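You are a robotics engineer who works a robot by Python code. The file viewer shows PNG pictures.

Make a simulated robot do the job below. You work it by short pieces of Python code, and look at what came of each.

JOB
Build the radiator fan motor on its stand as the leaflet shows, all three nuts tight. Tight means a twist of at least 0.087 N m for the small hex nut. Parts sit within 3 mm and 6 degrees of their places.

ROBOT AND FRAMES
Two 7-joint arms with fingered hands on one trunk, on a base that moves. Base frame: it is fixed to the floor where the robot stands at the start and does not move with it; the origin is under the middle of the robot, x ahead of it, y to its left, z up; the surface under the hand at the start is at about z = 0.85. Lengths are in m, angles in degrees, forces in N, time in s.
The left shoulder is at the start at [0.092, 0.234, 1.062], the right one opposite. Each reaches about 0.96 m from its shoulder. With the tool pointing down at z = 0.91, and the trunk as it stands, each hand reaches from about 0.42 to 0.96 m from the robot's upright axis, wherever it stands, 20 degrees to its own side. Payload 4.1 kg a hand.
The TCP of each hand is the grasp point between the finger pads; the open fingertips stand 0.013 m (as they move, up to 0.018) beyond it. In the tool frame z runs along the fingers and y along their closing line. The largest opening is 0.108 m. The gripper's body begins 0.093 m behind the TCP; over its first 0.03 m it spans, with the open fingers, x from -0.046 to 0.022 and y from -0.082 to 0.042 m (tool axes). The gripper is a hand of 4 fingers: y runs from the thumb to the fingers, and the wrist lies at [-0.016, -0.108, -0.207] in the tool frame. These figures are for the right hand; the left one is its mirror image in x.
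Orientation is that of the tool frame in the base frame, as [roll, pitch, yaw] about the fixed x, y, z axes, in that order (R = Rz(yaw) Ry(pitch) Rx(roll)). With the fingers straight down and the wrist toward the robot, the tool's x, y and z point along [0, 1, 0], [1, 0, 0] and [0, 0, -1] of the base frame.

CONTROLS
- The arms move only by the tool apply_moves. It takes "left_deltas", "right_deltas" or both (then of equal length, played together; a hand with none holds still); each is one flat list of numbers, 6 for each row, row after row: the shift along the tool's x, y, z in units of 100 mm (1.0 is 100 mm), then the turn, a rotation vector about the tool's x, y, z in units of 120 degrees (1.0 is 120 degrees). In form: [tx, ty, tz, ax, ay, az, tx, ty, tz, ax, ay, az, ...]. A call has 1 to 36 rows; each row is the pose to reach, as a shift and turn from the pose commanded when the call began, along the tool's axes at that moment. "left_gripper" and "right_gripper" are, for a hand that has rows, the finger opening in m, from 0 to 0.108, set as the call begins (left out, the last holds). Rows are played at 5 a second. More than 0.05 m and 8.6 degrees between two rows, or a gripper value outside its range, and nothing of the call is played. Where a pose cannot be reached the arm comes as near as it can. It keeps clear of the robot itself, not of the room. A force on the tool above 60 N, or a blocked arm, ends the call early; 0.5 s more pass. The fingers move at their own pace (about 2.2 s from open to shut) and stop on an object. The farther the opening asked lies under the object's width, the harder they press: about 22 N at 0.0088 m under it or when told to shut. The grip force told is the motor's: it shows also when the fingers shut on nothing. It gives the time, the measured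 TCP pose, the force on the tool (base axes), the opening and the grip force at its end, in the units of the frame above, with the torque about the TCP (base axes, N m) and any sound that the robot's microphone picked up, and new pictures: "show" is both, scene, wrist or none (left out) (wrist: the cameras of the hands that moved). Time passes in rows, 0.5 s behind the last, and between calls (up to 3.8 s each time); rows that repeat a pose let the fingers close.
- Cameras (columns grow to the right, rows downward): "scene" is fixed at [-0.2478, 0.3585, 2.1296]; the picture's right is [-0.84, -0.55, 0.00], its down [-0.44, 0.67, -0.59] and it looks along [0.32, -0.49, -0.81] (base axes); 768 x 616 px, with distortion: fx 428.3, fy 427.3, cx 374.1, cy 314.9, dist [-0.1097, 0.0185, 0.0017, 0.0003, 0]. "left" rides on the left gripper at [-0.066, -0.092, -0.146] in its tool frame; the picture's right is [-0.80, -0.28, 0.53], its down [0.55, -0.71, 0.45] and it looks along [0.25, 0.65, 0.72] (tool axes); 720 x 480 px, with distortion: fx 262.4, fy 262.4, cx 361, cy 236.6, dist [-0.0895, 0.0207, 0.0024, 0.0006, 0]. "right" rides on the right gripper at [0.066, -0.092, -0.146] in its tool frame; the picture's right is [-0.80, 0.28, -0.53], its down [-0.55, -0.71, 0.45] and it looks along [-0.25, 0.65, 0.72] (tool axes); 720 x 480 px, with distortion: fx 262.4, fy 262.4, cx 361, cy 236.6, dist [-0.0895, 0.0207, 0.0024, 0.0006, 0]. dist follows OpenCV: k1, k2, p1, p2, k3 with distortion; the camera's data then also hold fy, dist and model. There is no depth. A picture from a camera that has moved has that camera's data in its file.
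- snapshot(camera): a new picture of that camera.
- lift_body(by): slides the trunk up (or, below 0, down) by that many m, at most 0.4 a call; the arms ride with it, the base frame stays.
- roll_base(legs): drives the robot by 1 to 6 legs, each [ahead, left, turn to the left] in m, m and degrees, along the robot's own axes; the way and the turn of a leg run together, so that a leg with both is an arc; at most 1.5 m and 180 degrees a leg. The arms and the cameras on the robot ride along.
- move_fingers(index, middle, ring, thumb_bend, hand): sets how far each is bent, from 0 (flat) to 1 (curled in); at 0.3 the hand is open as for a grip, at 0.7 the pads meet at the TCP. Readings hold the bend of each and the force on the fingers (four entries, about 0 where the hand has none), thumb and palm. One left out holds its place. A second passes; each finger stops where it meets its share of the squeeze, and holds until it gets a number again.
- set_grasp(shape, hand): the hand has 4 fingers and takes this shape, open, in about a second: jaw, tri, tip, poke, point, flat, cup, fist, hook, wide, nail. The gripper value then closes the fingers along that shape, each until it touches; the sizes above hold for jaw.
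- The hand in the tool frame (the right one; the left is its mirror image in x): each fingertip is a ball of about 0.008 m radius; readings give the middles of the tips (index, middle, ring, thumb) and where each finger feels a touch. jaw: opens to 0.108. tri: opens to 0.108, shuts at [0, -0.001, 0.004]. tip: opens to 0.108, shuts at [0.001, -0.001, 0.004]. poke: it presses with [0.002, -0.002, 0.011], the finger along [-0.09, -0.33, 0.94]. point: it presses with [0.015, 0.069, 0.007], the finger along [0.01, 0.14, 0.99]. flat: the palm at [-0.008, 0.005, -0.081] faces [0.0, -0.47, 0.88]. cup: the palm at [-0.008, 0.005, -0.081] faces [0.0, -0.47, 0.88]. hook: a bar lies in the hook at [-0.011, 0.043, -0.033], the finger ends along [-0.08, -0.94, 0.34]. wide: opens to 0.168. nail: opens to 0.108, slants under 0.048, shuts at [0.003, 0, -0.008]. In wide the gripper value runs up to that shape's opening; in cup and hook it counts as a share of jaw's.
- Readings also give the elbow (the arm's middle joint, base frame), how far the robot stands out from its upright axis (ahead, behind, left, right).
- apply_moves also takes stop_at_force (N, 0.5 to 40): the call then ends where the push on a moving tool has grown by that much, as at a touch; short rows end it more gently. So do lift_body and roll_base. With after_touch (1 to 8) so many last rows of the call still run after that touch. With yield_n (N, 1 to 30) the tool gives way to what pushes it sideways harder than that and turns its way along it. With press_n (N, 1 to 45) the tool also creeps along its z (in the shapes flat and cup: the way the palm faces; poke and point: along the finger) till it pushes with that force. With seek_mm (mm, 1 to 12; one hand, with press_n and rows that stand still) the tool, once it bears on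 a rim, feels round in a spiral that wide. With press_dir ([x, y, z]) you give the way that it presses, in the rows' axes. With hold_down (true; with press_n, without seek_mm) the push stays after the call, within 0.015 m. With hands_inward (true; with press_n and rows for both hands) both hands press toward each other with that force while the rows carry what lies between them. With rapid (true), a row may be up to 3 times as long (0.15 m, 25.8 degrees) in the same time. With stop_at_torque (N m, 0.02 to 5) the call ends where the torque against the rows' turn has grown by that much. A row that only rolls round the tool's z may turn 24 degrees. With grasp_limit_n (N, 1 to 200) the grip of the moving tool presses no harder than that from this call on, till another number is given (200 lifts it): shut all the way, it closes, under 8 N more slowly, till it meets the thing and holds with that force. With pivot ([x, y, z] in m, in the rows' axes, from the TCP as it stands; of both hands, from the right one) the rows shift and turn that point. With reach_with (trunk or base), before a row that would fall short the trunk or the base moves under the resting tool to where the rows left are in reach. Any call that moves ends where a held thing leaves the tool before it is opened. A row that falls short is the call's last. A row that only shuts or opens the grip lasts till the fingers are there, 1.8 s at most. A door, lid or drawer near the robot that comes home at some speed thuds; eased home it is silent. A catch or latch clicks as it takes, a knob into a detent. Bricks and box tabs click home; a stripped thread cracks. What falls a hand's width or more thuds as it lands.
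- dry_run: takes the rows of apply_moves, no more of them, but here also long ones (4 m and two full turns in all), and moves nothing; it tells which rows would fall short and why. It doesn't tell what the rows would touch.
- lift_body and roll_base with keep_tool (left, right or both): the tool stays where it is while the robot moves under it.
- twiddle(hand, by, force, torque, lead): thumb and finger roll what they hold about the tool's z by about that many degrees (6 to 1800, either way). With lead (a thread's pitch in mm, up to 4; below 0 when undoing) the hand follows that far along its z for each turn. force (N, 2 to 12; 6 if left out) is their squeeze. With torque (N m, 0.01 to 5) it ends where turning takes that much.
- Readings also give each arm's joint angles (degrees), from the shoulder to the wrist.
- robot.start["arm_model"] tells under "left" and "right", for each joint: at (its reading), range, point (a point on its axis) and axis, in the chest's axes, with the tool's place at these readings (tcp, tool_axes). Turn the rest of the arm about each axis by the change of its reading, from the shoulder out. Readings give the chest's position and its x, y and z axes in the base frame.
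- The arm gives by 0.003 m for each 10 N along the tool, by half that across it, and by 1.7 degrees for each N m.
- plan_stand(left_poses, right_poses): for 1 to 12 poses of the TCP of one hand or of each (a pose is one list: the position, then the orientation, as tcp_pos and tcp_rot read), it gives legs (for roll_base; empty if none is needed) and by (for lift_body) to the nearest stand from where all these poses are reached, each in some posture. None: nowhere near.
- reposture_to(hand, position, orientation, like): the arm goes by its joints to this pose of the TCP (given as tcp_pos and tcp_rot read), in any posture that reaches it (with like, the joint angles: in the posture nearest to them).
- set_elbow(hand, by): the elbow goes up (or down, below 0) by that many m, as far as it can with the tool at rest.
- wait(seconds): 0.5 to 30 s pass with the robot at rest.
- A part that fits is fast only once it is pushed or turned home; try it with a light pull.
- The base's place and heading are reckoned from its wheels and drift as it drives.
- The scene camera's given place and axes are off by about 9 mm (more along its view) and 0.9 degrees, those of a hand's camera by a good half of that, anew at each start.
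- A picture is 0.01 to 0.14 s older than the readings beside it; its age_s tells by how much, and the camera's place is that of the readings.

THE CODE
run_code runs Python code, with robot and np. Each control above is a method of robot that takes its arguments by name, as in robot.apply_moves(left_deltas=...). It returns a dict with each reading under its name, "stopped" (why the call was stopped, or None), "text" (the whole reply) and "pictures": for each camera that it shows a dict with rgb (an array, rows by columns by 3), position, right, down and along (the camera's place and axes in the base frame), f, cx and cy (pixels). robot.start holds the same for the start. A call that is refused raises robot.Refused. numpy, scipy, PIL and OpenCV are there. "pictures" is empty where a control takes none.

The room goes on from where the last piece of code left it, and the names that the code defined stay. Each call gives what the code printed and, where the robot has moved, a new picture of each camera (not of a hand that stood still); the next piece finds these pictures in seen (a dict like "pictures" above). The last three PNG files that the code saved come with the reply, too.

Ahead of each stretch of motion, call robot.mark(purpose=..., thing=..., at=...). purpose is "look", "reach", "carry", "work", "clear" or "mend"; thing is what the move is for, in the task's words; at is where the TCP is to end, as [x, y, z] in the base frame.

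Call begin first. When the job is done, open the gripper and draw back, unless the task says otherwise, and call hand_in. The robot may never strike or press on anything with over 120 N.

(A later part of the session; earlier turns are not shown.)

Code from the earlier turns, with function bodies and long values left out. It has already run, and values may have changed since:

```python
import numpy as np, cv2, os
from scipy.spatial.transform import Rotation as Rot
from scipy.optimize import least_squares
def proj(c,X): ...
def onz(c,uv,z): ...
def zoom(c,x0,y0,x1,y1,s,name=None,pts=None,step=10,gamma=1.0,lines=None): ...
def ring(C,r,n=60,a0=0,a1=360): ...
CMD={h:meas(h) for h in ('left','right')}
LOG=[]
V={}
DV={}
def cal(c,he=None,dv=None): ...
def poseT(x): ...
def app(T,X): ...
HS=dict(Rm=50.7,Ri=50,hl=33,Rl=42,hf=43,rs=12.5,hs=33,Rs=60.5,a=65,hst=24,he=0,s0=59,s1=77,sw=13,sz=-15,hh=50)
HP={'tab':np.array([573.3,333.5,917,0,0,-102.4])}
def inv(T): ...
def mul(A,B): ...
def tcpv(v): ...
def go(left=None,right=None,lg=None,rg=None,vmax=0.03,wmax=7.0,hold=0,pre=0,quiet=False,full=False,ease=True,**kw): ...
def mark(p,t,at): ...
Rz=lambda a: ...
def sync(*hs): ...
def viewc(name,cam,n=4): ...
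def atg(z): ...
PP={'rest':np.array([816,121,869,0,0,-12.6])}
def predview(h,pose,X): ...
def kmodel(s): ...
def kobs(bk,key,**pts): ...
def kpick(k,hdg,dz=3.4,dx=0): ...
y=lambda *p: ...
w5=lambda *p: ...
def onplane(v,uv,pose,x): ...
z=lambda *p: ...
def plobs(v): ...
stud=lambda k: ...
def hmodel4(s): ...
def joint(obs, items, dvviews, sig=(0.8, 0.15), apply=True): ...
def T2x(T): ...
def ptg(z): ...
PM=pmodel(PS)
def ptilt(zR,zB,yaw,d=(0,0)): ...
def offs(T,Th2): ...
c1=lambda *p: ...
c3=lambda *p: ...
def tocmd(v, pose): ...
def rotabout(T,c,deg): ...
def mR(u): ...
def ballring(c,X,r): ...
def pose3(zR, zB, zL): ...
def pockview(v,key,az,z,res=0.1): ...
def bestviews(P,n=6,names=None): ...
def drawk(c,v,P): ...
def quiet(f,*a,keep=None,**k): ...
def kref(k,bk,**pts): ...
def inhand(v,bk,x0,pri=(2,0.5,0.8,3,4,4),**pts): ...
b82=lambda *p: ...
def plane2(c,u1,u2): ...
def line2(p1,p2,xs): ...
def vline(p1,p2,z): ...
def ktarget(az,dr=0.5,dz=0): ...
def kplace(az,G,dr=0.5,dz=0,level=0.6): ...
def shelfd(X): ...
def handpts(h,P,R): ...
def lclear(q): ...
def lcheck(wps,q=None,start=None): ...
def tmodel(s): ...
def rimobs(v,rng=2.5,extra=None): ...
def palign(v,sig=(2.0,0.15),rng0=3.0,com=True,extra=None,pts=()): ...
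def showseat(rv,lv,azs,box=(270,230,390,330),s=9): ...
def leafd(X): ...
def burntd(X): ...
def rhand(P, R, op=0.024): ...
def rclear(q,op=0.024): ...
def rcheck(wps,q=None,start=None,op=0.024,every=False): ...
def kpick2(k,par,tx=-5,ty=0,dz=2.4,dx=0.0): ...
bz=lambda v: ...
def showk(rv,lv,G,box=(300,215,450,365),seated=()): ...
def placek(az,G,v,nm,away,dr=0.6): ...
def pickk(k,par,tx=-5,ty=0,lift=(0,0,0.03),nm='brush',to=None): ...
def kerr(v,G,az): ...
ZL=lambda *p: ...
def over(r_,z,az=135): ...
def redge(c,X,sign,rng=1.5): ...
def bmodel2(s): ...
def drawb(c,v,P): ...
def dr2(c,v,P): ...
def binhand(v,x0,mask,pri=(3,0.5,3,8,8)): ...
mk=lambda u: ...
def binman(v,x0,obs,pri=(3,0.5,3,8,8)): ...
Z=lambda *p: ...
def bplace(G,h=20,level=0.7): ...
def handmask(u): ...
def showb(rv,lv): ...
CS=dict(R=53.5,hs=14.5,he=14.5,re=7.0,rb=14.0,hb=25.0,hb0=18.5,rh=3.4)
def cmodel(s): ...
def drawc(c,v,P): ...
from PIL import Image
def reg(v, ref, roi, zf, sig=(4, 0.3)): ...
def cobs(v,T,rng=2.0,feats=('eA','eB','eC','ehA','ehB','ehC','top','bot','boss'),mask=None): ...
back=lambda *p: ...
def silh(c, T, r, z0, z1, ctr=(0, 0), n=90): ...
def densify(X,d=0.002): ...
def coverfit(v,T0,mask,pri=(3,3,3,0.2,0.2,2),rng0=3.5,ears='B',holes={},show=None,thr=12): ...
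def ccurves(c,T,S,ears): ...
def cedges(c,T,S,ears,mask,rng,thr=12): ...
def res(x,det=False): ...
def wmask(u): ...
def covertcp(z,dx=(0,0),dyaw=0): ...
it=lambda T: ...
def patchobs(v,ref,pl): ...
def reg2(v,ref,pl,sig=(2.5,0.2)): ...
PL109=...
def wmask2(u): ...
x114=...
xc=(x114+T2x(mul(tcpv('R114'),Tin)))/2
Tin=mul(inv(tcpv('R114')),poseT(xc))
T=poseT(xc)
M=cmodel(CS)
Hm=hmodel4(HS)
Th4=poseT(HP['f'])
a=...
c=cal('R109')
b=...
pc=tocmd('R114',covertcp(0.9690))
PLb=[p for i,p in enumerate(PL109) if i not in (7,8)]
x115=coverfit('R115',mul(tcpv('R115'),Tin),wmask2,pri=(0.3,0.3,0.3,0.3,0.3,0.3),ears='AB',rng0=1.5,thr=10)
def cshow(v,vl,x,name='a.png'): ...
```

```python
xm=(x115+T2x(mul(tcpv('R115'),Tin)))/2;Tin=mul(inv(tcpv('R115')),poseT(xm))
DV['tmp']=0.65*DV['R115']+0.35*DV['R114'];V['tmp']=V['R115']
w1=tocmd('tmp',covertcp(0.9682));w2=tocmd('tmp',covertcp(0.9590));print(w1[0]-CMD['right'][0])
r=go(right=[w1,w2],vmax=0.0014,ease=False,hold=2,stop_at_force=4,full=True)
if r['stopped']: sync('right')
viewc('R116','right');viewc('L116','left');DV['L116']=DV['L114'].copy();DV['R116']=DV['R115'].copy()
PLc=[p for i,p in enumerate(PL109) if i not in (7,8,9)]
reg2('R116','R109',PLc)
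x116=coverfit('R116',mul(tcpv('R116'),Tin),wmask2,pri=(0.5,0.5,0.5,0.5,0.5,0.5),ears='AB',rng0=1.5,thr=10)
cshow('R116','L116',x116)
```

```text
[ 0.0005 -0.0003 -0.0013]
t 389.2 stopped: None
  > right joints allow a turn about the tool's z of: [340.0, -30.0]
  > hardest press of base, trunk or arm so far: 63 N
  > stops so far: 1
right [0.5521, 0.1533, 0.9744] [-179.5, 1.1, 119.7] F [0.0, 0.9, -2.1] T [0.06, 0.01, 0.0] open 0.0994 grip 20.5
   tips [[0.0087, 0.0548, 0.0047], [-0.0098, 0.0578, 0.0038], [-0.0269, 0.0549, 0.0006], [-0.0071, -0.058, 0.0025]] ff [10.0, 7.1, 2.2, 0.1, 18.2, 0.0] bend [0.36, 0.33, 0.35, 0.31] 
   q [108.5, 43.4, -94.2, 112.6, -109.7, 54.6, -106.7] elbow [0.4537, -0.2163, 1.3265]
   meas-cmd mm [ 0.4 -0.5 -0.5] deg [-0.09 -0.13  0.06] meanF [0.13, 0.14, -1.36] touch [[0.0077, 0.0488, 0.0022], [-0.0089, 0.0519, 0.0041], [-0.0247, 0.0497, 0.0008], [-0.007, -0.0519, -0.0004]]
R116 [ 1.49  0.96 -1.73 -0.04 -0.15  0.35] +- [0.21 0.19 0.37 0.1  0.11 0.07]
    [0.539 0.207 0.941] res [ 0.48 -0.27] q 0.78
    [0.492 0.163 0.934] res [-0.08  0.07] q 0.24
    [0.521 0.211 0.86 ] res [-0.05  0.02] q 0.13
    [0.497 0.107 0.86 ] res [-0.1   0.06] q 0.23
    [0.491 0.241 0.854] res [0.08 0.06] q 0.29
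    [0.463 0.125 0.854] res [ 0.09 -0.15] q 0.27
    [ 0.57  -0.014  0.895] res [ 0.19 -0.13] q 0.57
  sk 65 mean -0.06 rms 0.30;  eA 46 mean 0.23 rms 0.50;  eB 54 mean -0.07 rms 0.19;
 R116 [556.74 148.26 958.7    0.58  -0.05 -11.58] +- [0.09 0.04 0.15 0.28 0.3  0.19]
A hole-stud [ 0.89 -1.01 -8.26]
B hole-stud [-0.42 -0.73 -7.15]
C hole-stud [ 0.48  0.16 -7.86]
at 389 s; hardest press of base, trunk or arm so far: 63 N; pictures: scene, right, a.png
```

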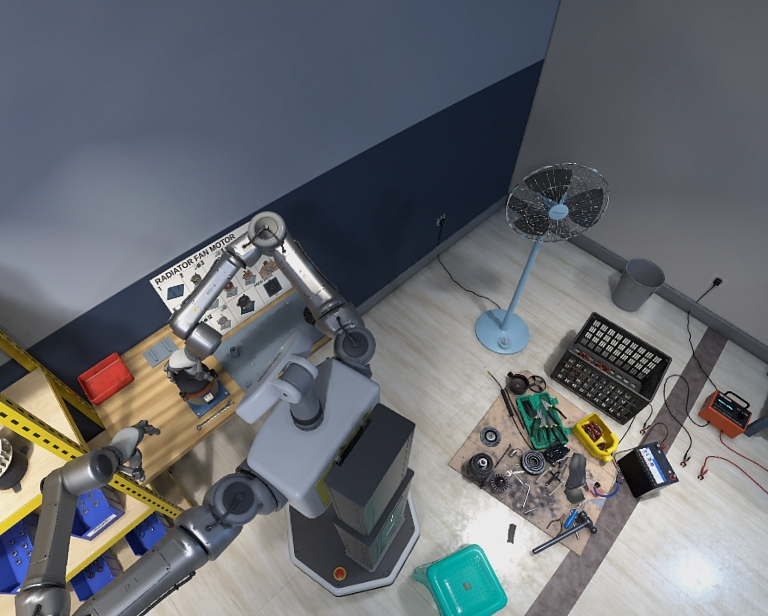

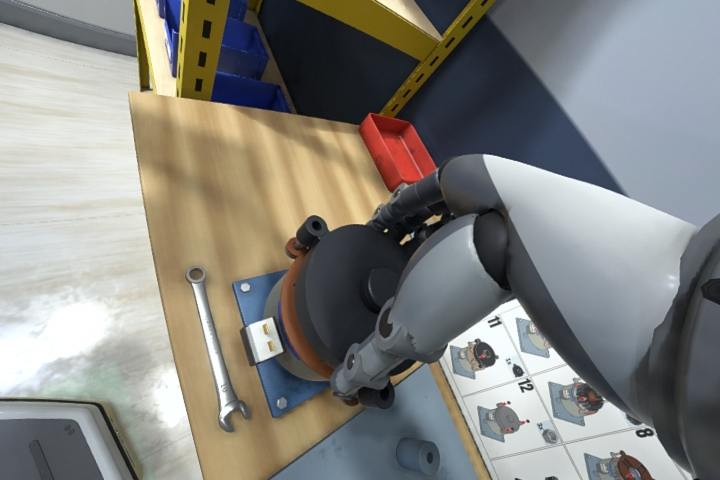

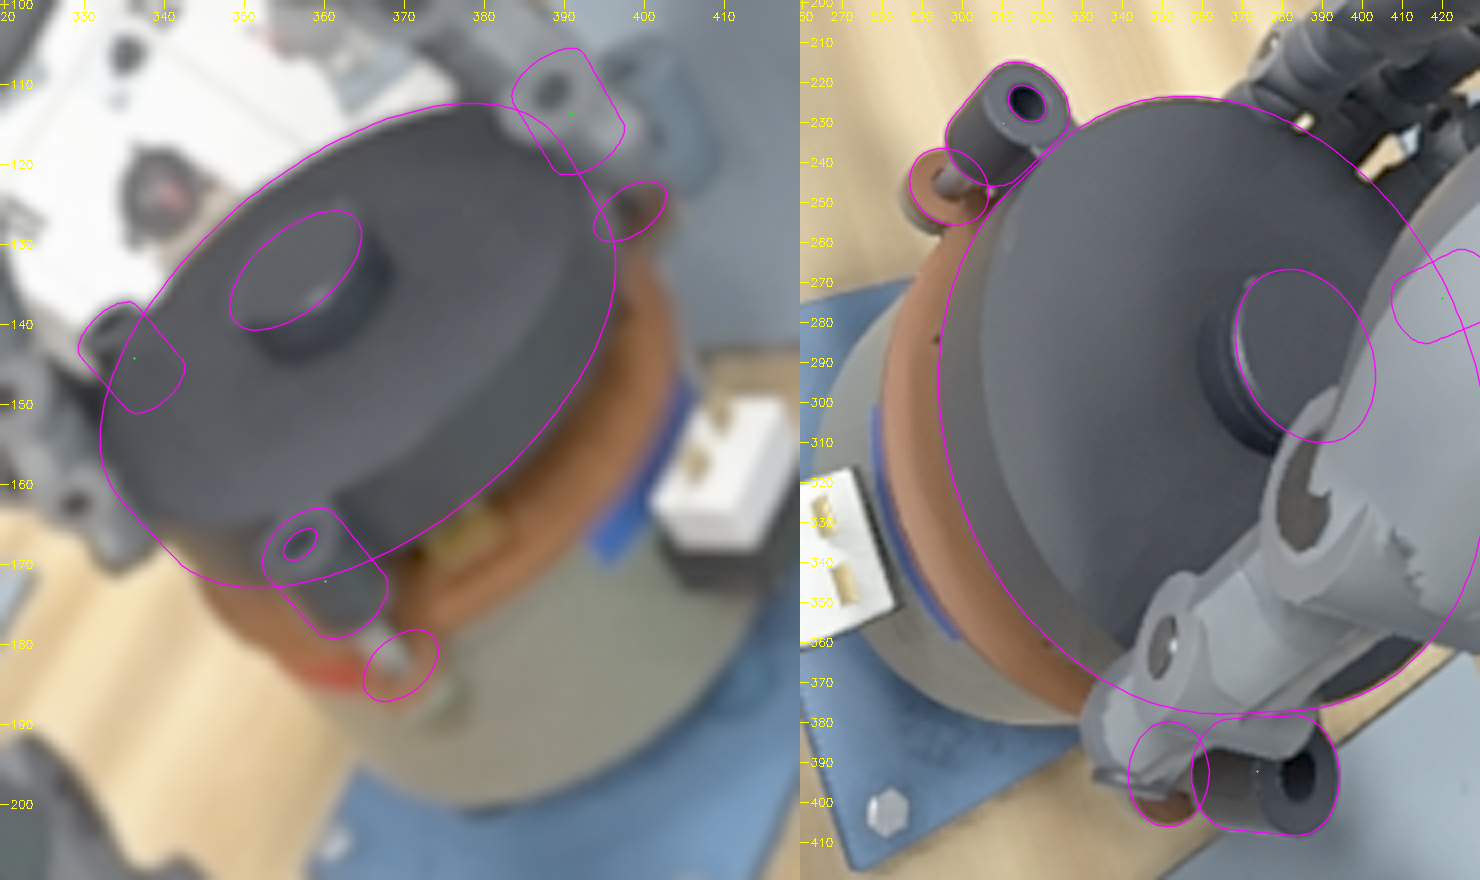

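```python
p0,R0=CMD['right'];R1=Rz(-0.3)@R0 if np.shape(Rz(0))==(3,3) else R0
print(Rot.from_matrix(R1).as_euler('xyz',degrees=True))
r=go(right=[(p0+[-0.0001,0.0003,-0.004],R1),(p0+[-0.0001,0.0003,-0.022],R1)],vmax=0.0016,ease=False,hold=1,stop_at_force=6,full=True)
if r['stopped']: sync('right')
print(CMD['right'][0]-p0)
viewc('R117','right');viewc('L117','left');DV['L117']=DV['L114'].copy();DV['R117']=DV['R116'].copy()
PLd=[p for i,p in enumerate(PL109) if i not in (0,7,8,9)]
reg2('R117','R109',PLd)
x117=coverfit('R117',mul(tcpv('R117'),Tin),wmask2,pri=(0.5,0.5,1.5,0.8,0.8,0.5),ears='AB',rng0=2.0,thr=10)
cshow('R117','L117',x117)
```

```text
[-179.4352    0.9538  119.3416]
t 392.5 stopped: stopped in row 14 (right hand): the force on the tool changed by as much as was asked; the commanded pose now lies on the row's line, as far along as the tool got
  > right joints allow a turn about the tool's z of: [340.0, -30.0]
  > hardest press of base, trunk or arm so far: 63 N
  > stops so far: 1
  > stopped in row 14 (right hand): the force on the tool changed by as much as was asked; the commanded pose now lies on the row's line, as far along as the tool got
right [0.5509, 0.1547, 0.9594] [180.0, 0.9, 117.9] F [-1.2, 1.2, 1.9] T [0.02, -0.18, -0.22] open 0.0959 grip 20.3
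   tips [[0.0087, 0.0511, 0.0056], [-0.01, 0.0546, 0.0042], [-0.0277, 0.0522, 0.0009], [-0.0057, -0.054, 0.0033]] ff [7.3, 5.0, 1.2, 0.0, 13.0, 0.0] bend [0.38, 0.35, 0.37, 0.33] 
   q [107.9, 41.9, -95.2, 113.1, -112.9, 55.3, -102.0] elbow [0.4604, -0.205, 1.3156]
   meas-cmd mm [0. 0. 0.] deg [0. 0. 0.] meanF None touch [[0.0079, 0.0492, 0.0047], [-0.0103, 0.0522, 0.0036], [-0.0269, 0.0504, 0.0021], [-0.0055, -0.0516, 0.0032]]
[-0.0002  0.0004 -0.018 ]
R117 [ 1.05  2.8  -0.54 -0.42 -0.2  -0.36] +- [0.19 0.2  0.39 0.12 0.11 0.07]
    [0.492 0.163 0.934] res [-0.08 -0.11] q 0.30
    [0.521 0.211 0.86 ] res [ 0.05 -0.01] q 0.20
    [0.497 0.107 0.86 ] res [-0.21  0.34] q 0.27
    [0.491 0.241 0.854] res [ 0.12 -0.01] q 0.38
    [0.463 0.125 0.854] res [0.14 0.03] q 0.35
    [ 0.57  -0.014  0.895] res [ 0.12 -0.02] q 0.49
  sk 49 mean 0.61 rms 0.59;  eA 33 mean -0.15 rms 0.41;  eB 48 mean -0.11 rms 0.36;
 R117 [557.68 149.54 939.26  -0.71  -0.07 -12.6 ] +- [0.1  0.05 0.2  0.37 0.41 0.23]
A hole-stud [  0.98   0.92 -26.62]
B hole-stud [  1.57   0.79 -27.93]
C hole-stud [  1.2    0.39 -26.99]
at 395 s; hardest press of base, trunk or arm so far: 63 N; pictures: scene, right, a.png
```

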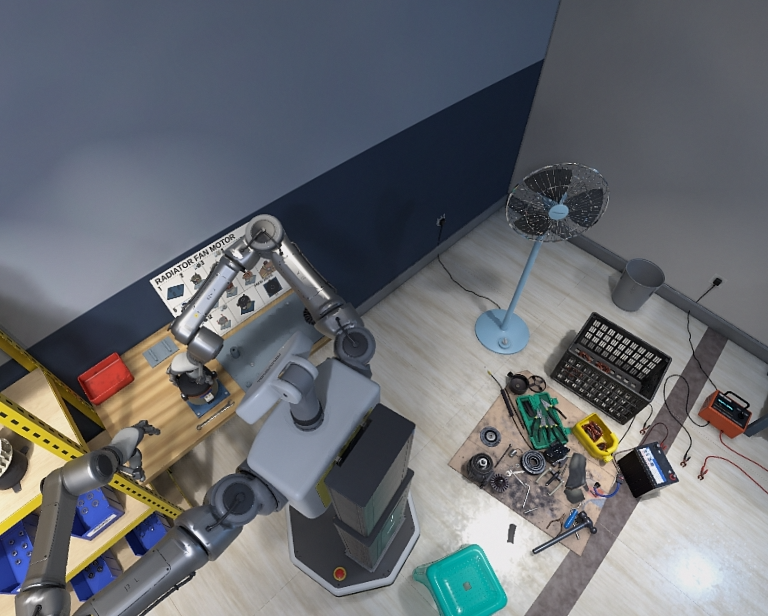

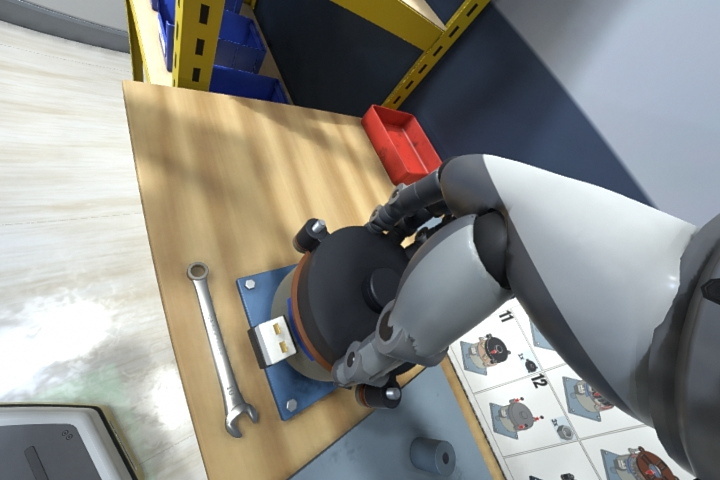

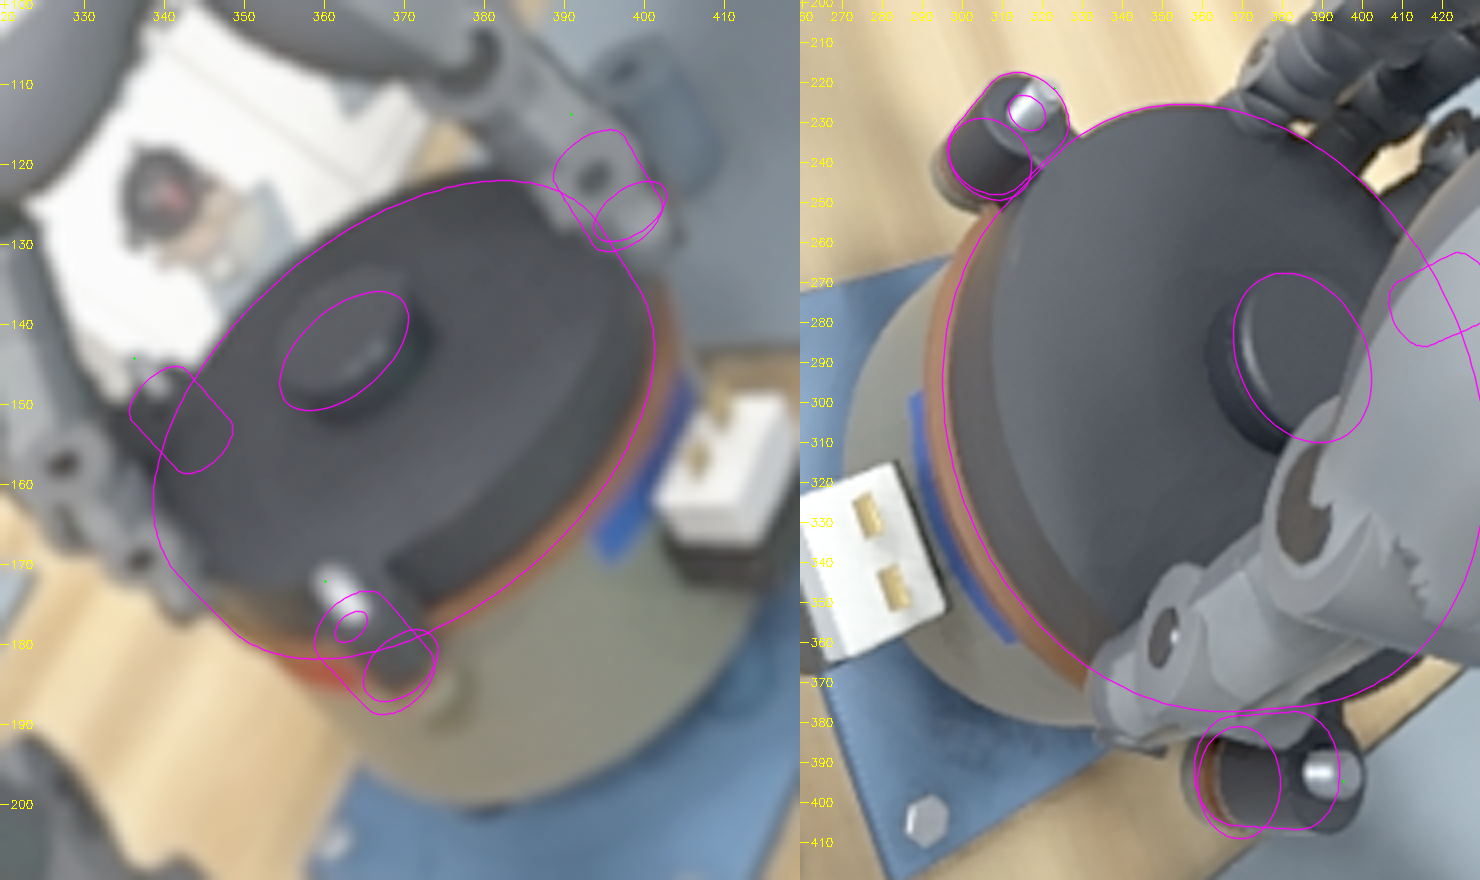

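```python
print(LOG[-1]['text'][-1500:])
xs=np.array([556.44,148.82,940.8,0,0,-12.3]);cshow('R117','L117',xs)
Image.fromarray(np.hstack([zoom(V['R116'],280,190,440,420,4,gamma=0.6),zoom(V['R117'],280,190,440,420,4,gamma=0.6)])).save('b.png')
print(np.round(mul(inv(tcpv('R117')),poseT(xs))[0]*1000,1))
```

```text
3, 0.95, 0.32]
left_finger forces: [0.0, 0.1, 0.0, 0.0, 0.0, 0.0]
left_fingertips: [[-0.0101, 0.0607, 0.0044], [0.0087, 0.0605, 0.0041], [0.0267, -0.0083, -0.0592], [0.0075, -0.0609, 0.0025]]
left_joint angles: [116.9, 106.9, -116.6, 130.4, -65.4, 43.4, 161.7]
left_elbow: [0.1491, 0.716, 1.2918]
right_tcp_pos: [0.5509, 0.1547, 0.9594]
right_tcp_rot: [180.0, 0.9, 117.9]
right_force: [-1.2, 1.2, 1.9]
right_wrist_torque: [0.02, -0.18, -0.22]
right_opening: 0.0959
right_gripper_force: 20.3
right_shape: wide
right_bend: [0.38, 0.35, 0.37, 0.33]
right_finger forces: [7.3, 5.0, 1.2, 0.0, 13.0, 0.0]
right_fingertips: [[0.0087, 0.0511, 0.0056], [-0.01, 0.0546, 0.0042], [-0.0277, 0.0522, 0.0009], [-0.0057, -0.054, 0.0033]]
right_touch: [[0.0079, 0.0492, 0.0047], [-0.0103, 0.0522, 0.0036], [-0.0269, 0.0504, 0.0021], [-0.0055, -0.0516, 0.0032]]
right_joint angles: [107.9, 41.9, -95.2, 113.1, -112.9, 55.3, -102.0]
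right_elbow: [0.4604, -0.205, 1.3156]
right joints allow a turn about the tool's z of: [340.0, -30.0]
trunk travel left (down, up): [-0.655, 0.285]
robot x, y, heading: [0.0288, 0.1181, 0.1]
stands out: [0.605, 0.289, 0.679, 0.392]
chest position: [0.0287, 0.1205, 1.1478]
chest axes: [[1.0, -0.0009, -0.0026], [0.0009, 1.0, -0.0017], [0.0026, 0.0017, 1.0]]
hardest press of base, trunk or arm so far: 63 N
stops so far: 1
stopped in row 14 (right hand): the force on the tool changed by as much as was asked; the commanded pose now lies on the row's line, as far along as the tool got
A hole-stud [ -0.01   0.   -25.64]
B hole-stud [  0.02   0.01 -25.64]
C hole-stud [  0.03  -0.02 -25.68]
[-8.7 -0.4 15.8]
at 395 s; hardest press of base, trunk or arm so far: 63 N; pictures: a.png, b.png
```

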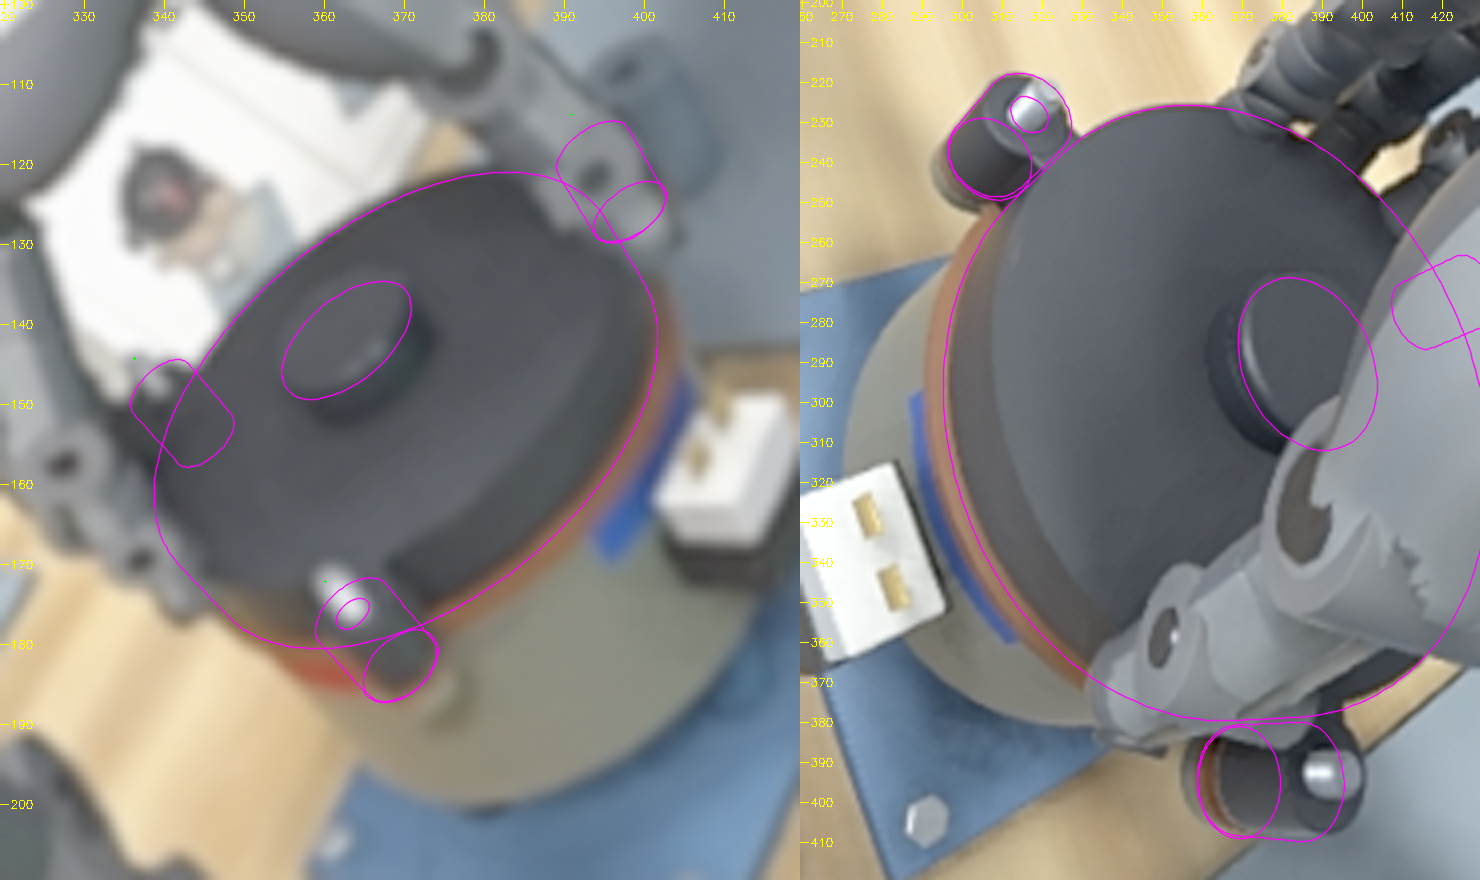

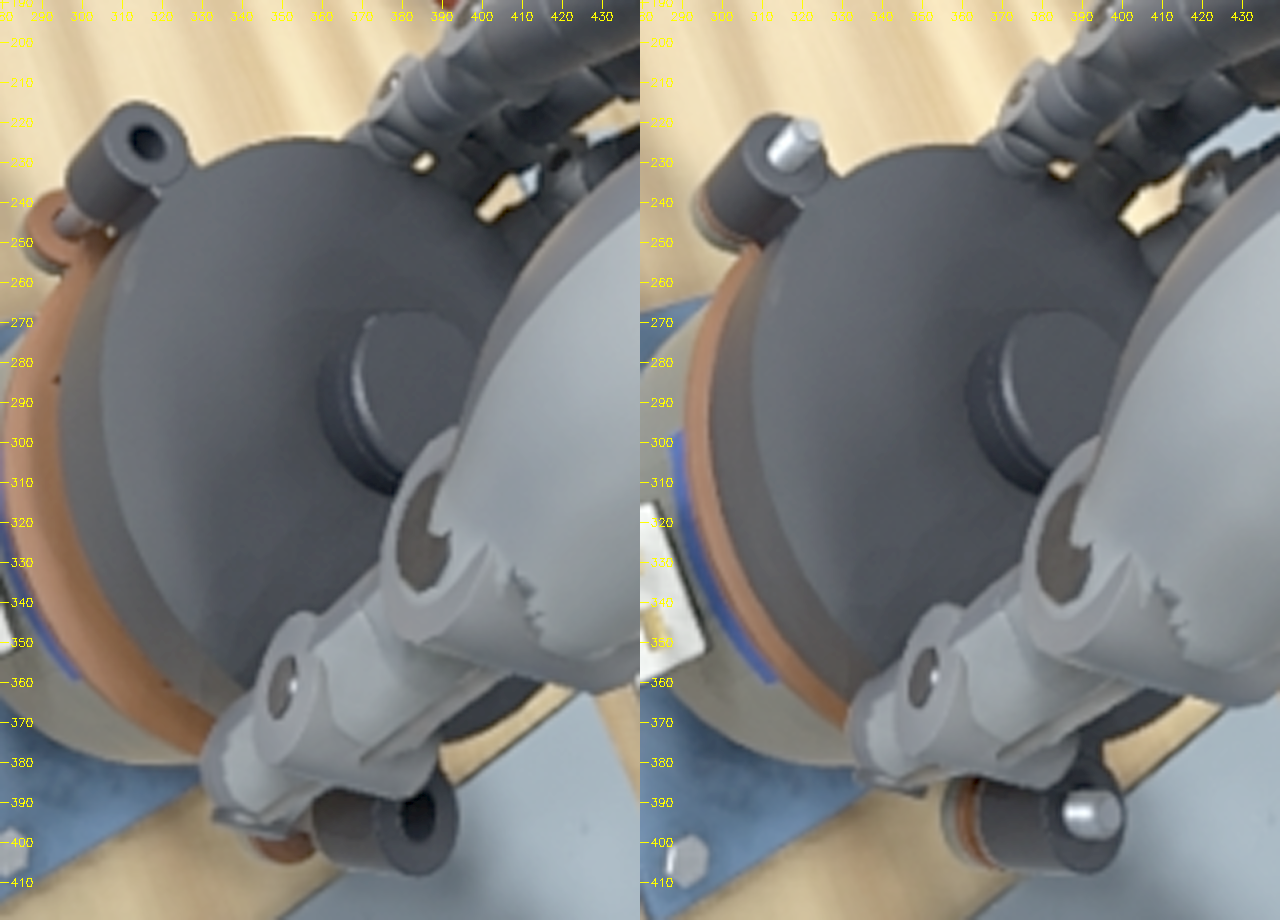

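```python
mark('clear','black cover',CMD['right'][0]+[0,0,0.05])
p0,R0=CMD['right']
r=go(right=[(p0,R0)],hold=2,rg=0.122,full=True)
viewc('R118','right');viewc('L118','left');DV['L118']=DV['L114'].copy();DV['R118']=DV['R116'].copy()
reg2('R118','R109',PLd);cshow('R118','L118',xs)
```

```text
t 396.5 stopped: None
  > right joints allow a turn about the tool's z of: [340.0, -30.0]
  > hardest press of base, trunk or arm so far: 63 N
  > stops so far: 1
right [0.5515, 0.1554, 0.9578] [-179.5, 1.1, 119.4] F [-0.7, -0.3, 0.1] T [-0.02, 0.0, 0.01] open 0.1214 grip 0.0
   tips [[0.0095, 0.0693, 0.0001], [-0.0101, 0.0687, 0.0008], [-0.0268, 0.0687, -0.0041], [-0.0078, -0.0683, -0.0021]] ff [0.1, 0.1, 0.1, 0.0, 0.0, 0.1] bend [0.27, 0.27, 0.26, 0.12] 
   q [107.7, 42.1, -95.4, 112.7, -112.1, 54.3, -104.1] elbow [0.4633, -0.2056, 1.3162]
   meas-cmd mm [0.  1.2 0.9] deg [-0.09 -0.12  0.06] meanF [-0.77, 0.8, -0.13] touch None
R118 [ 1.22  2.17 -0.51 -0.52 -0.11 -0.  ] +- [0.2  0.23 0.4  0.13 0.11 0.08]
    [0.492 0.163 0.934] res [-0.01 -0.16] q 0.29
    [0.521 0.211 0.86 ] res [-0.05  0.  ] q 0.17
    [0.497 0.107 0.86 ] res [-0.08  0.12] q 0.33
    [0.491 0.241 0.854] res [-0.02  0.04] q 0.38
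    [0.463 0.125 0.854] res [ 0.27 -0.09] q 0.32
    [ 0.57  -0.014  0.895] res [-0.03  0.26] q 0.60
A hole-stud [ -0.01   0.   -25.64]
B hole-stud [  0.02   0.01 -25.64]
C hole-stud [  0.03  -0.02 -25.68]
at 397 s; hardest press of base, trunk or arm so far: 63 N; pictures: scene, right, a.png
```

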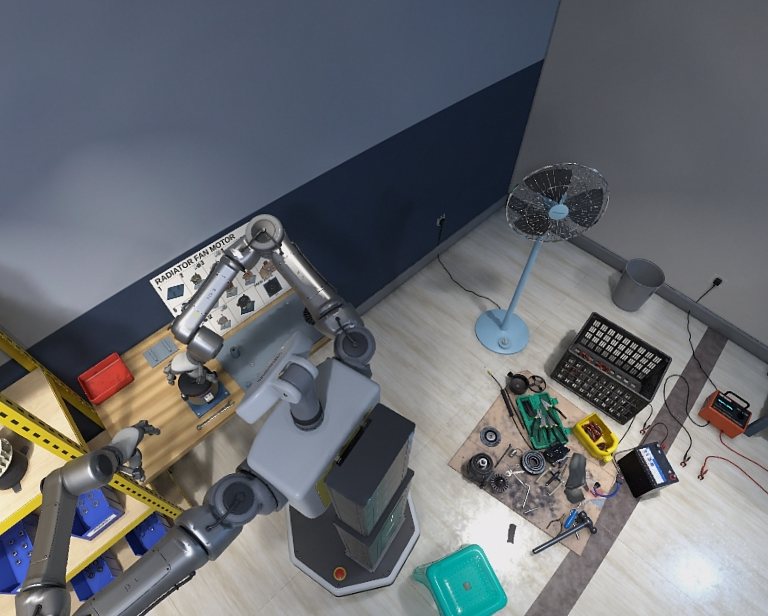

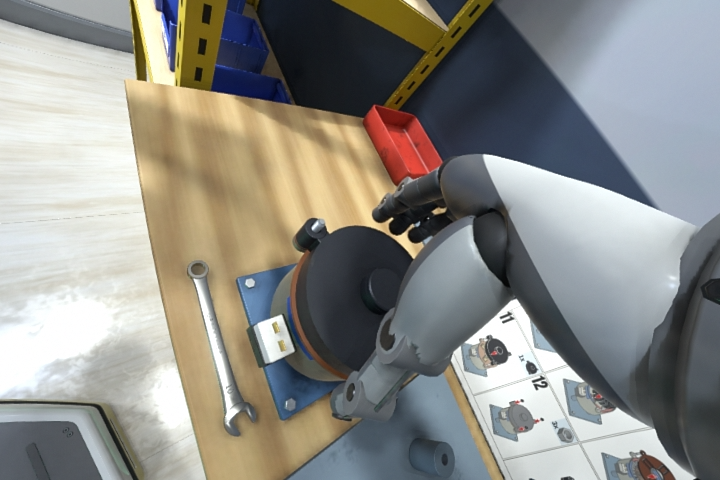

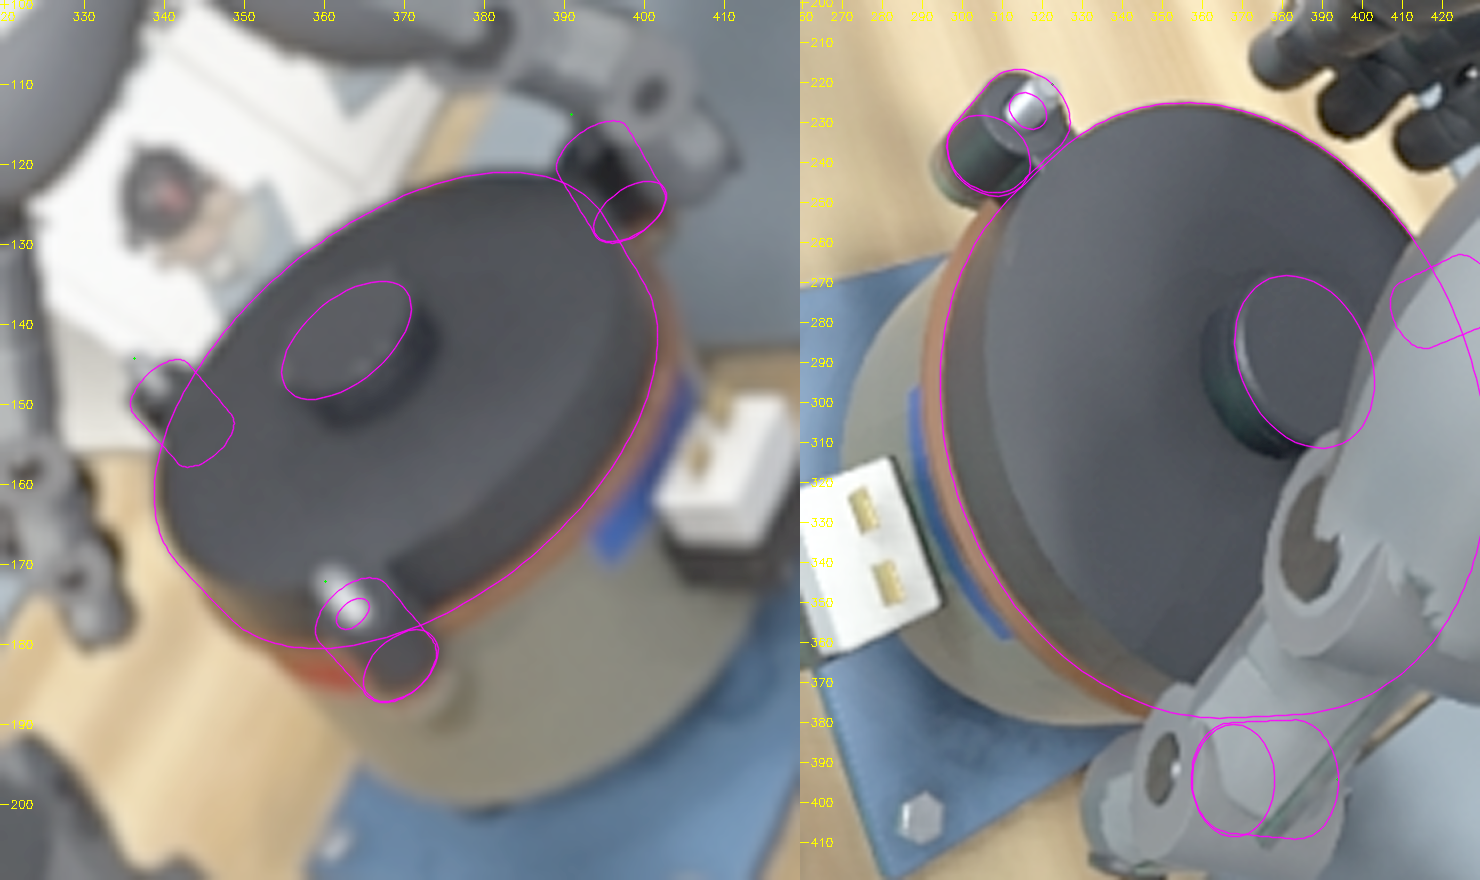

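```python
NUT={'A':np.array([0.5658,-0.289,0.859]),'B':np.array([0.4983,-0.0207,0.859]),'C':np.array([0.4188,-0.1979,0.859])}
for k,P in NUT.items():
    L=[]
    for v in V:
        if V[v]['cam']=='scene' or v=='tmp': continue
        c=cal(v);u=proj(c,P)
        if 12<u[0]<708 and 12<u[1]<468 and (V[v]['cam']=='left' or handmask(u[None])[0]): L.append((round(float(np.linalg.norm(c['position']-P)),3),v,np.round(u).astype(int).tolist()))
    print(k,sorted(L)[:14])
zoom(V['R118'],480,360,600,470,8,'b.png');
```

```text
A [(0.17, 'R91', [208, 399]), (0.184, 'R92', [205, 401]), (0.185, 'R87', [277, 330]), (0.193, 'R88', [275, 335]), (0.276, 'R97', [459, 411]), (0.284, 'R104', [492, 446]), (0.284, 'R98', [448, 404]), (0.286, 'R105', [486, 444]), (0.338, 'R11', [505, 423]), (0.374, 'R1', [418, 388]), (0.374, 'R10', [418, 388]), (0.374, 'R2', [418, 388]), (0.374, 'R3', [418, 387]), (0.374, 'R4', [418, 387])]
B [(0.151, 'R13', [270, 278]), (0.154, 'R12', [267, 289]), (0.176, 'L11', [388, 261]), (0.182, 'R97', [16, 351]), (0.183, 'R104', [187, 234]), (0.188, 'R105', [186, 236]), (0.192, 'R35', [21, 243]), (0.193, 'R98', [35, 349]), (0.205, 'L10', [409, 277]), (0.208, 'R11', [272, 253]), (0.218, 'R34', [45, 265]), (0.226, 'R73', [151, 319]), (0.23, 'R70', [150, 319]), (0.231, 'R71', [150, 320])]
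C [(0.176, 'R80', [225, 464]), (0.18, 'R82', [218, 460]), (0.183, 'R63', [224, 463]), (0.183, 'R64', [224, 463]), (0.183, 'R65', [224, 463]), (0.183, 'R66', [224, 463]), (0.183, 'R67', [224, 463]), (0.184, 'R68', [220, 465]), (0.185, 'R40', [331, 380]), (0.208, 'R39', [325, 381]), (0.244, 'R13', [498, 456]), (0.244, 'R45', [227, 132]), (0.249, 'R12', [492, 462]), (0.262, 'R44', [222, 154])]
at 397 s; hardest press of base, trunk or arm so far: 63 N; pictures: b.png
```

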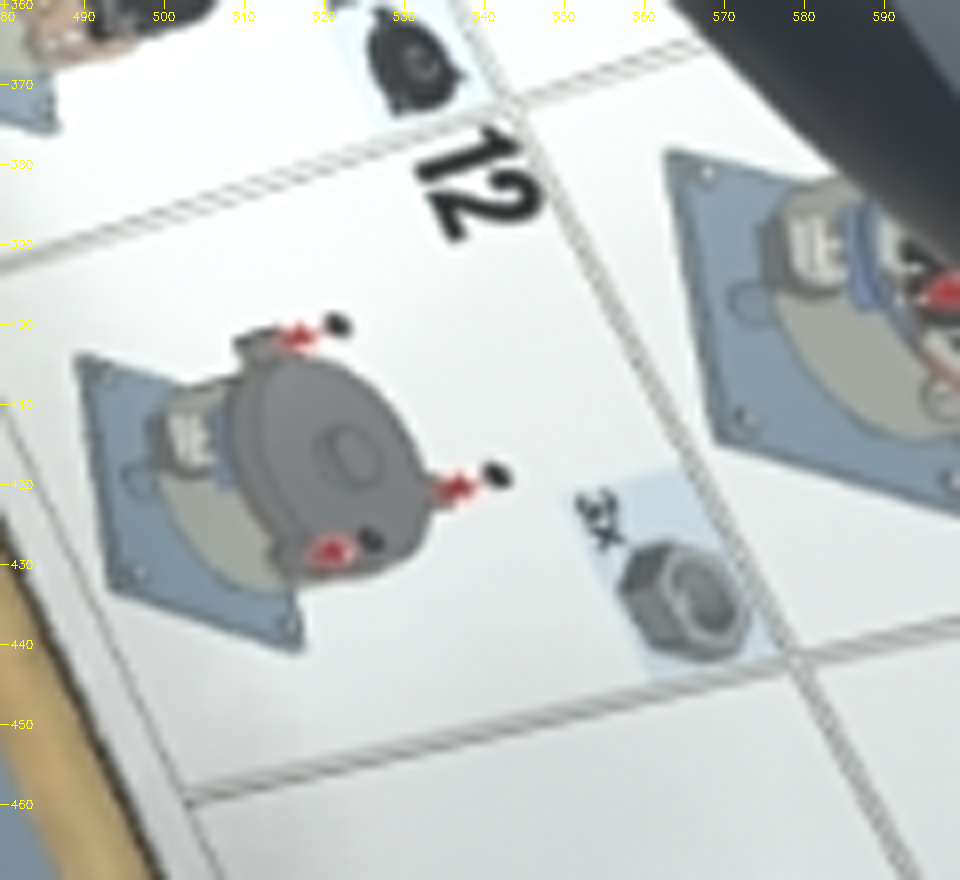

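```python
def ortho(v,P,z,hw=0.012,n=300,gamma=0.9,stretch=True):
    # top view of the plane z around P: up = +x, left = +y
    a=np.linspace(hw,-hw,n);X=np.stack([P[0]+a[:,None]+0*a[None],P[1]+a[None]+0*a[:,None],np.full((n,n),z)],-1);u=proj(cal(v),X)
    im=cv2.remap(V[v]['rgb'],u[...,0].astype(np.float32),u[...,1].astype(np.float32),cv2.INTER_CUBIC).astype(np.float32)
    if stretch: lo,hi=np.percentile(im,[0.5,99.8]);im=np.clip((im-lo)/(hi-lo),0,1)*255
    im=(255*(im/255)**gamma).astype(np.uint8);cv2.putText(im,v,(4,16),0,0.5,(255,255,0),1);return im
rows=[]
for k,vs in (('B',['R13','R12','R104','R105','L11']),('C',['R40','R39','R80','R63','R45']),('A',['R91','R92','R87','R88','R97'])):
    rows.append(np.hstack([ortho(v,NUT[k],0.861) for v in vs]))
Image.fromarray(np.vstack(rows)).save('a.png')
```

```text
at 397 s; hardest press of base, trunk or arm so far: 63 N; pictures: a.png
```

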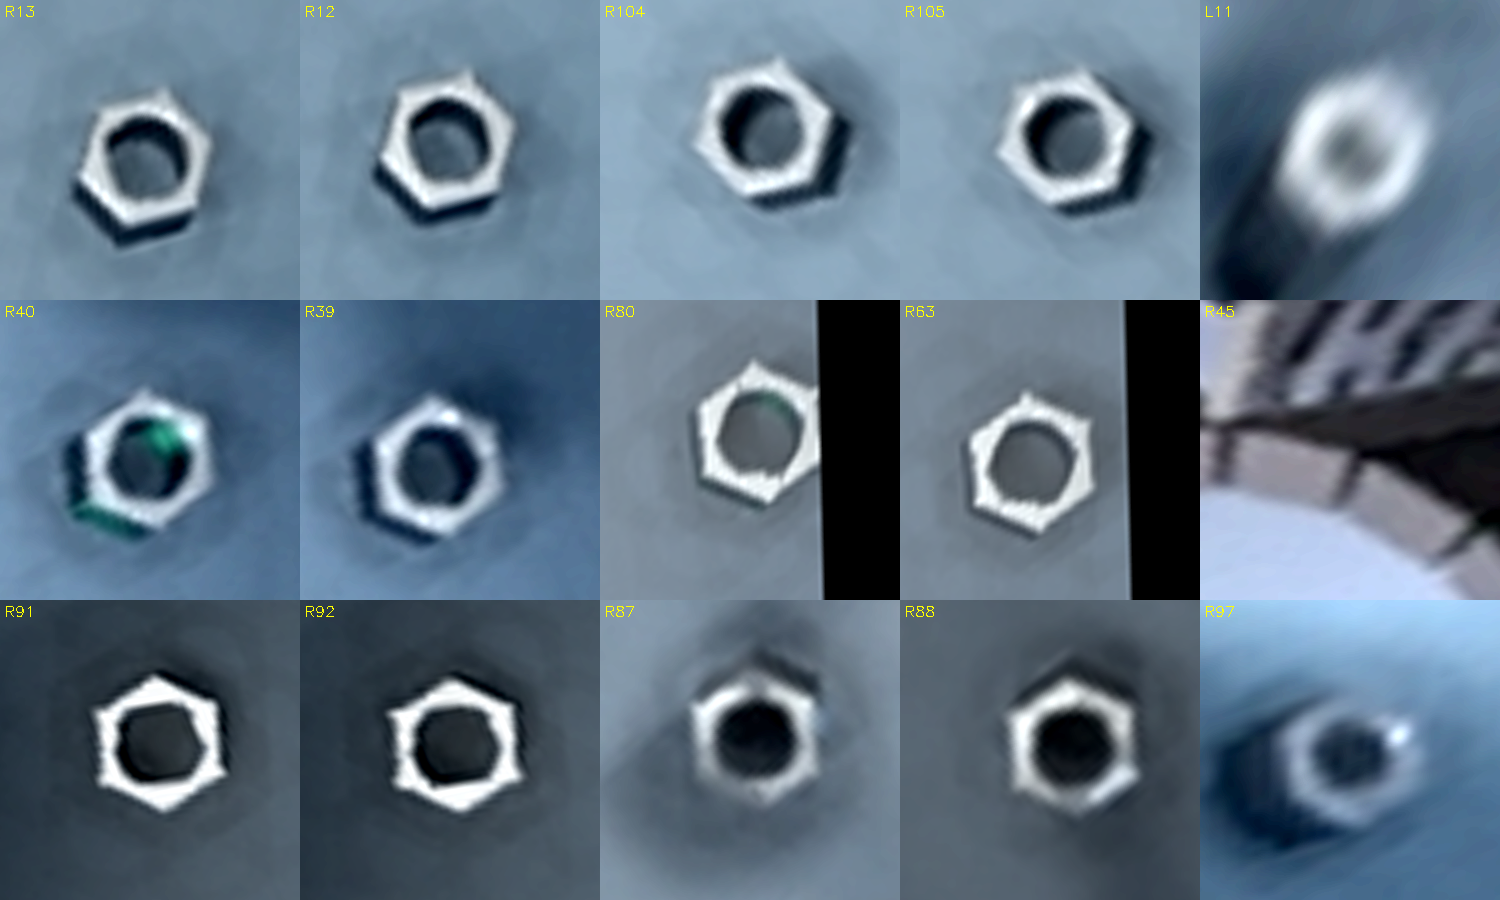

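```python
for i,l in enumerate(LOG):
    if l.get('right_shape')=='nail' and l['time_s']>255:
        print(i,l['time_s'],l['right_tcp_pos'],'op',l['right_opening'],'g',l['right_gripper_force'],'F',l.get('right_mean force',l['right_force']),'tips',l['right_fingertips'][0],l['right_fingertips'][3],'touch',[t for t in (l.get('right_touch') or []) if t])
print([l['right_fingertips'] for l in LOG if l.get('right_shape')=='nail'][-1])
```

```text
149 349.7 [0.5379, 0.1618, 1.0023] op 0.1012 g 0.1 F [-0.1, -0.2, 0.7] tips [0.0013, 0.0607, 0.0045] [-0.0069, -0.0567, 0.0034] touch []
150 352.7 [0.558, -0.1176, 0.8795] op 0.0327 g 0.0 F [-0.1, -0.7, -0.9] tips [0.0012, 0.0247, -0.0072] [-0.0018, -0.0243, -0.0091] touch []
151 354.0 [0.5587, -0.1188, 0.8614] op 0.0328 g 0.1 F [-0.1, 0.8, 0.8] tips [0.0012, 0.0247, -0.0072] [-0.0018, -0.0243, -0.0091] touch []
152 355.3 [0.5567, -0.1195, 0.8576] op 0.0335 g 0.0 F [-0.03, -0.05, 0.77] tips [0.0008, 0.0233, -0.0074] [-0.0018, -0.0243, -0.0091] touch [[0.0051, 0.0225, 0.0007]]
153 357.5 [0.5563, -0.1192, 0.8567] op 0.0188 g 4.8 F [0.52, -0.32, 2.44] tips [0.0016, 0.016, -0.009] [0.0007, -0.0156, -0.0102] touch [[0.0035, 0.0119, -0.0046], [0.0025, -0.0098, -0.0065]]
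154 359.0 [0.5569, -0.1185, 0.8874] op 0.0144 g 5.0 F [0.6, -0.5, -0.5] tips [0.0027, 0.0146, -0.0082] [0.0007, -0.0153, -0.0085] touch [[0.0036, 0.011, -0.0005], [0.0029, -0.0109, -0.001]]
155 362.7 [0.5568, 0.1443, 0.9727] op 0.0144 g 5.3 F [0.9, 0.3, 0.3] tips [0.0027, 0.0146, -0.0082] [0.0007, -0.0153, -0.0085] touch [[0.0043, 0.0114, -0.0004], [0.0035, -0.0099, -0.0013]]
156 363.8 [0.5583, 0.1437, 0.9685] op 0.0144 g 4.9 F [-0.9, 0.9, -0.4] tips [0.0027, 0.0146, -0.0082] [0.0007, -0.0153, -0.0085] touch [[0.0043, 0.0127, -0.0004], [0.0038, -0.0102, -0.0013]]
157 365.5 [0.5579, 0.1443, 0.9616] op 0.0145 g 4.7 F [0.8, 0.6, 0.7] tips [0.0027, 0.0146, -0.0082] [0.0007, -0.0153, -0.0085] touch [[0.0044, 0.011, -0.0001], [0.0034, -0.0096, -0.0013]]
158 366.0 [0.5574, 0.1443, 0.9613] op 0.0149 g 5.0 F [0.9, -0.4, 1.9] tips [0.0027, 0.0146, -0.0082] [0.0007, -0.0153, -0.0085] touch [[0.0044, 0.0117, -0.0007], [0.0048, -0.0105, -0.0005]]
159 368.7 [0.5596, 0.1486, 1.0053] op 0.0349 g 0.1 F [-0.4, -0.5, -0.3] tips [0.0005, 0.0241, -0.0083] [-0.0009, -0.0254, -0.0086] touch []
[[0.0005, 0.0241, -0.0083], [-0.0086, -0.0038, -0.0508], [-0.0272, -0.0078, -0.0596], [-0.0009, -0.0254, -0.0086]]
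at 397 s; hardest press of base, trunk or arm so far: 63 N; pictures: none, as the robot has not moved
```

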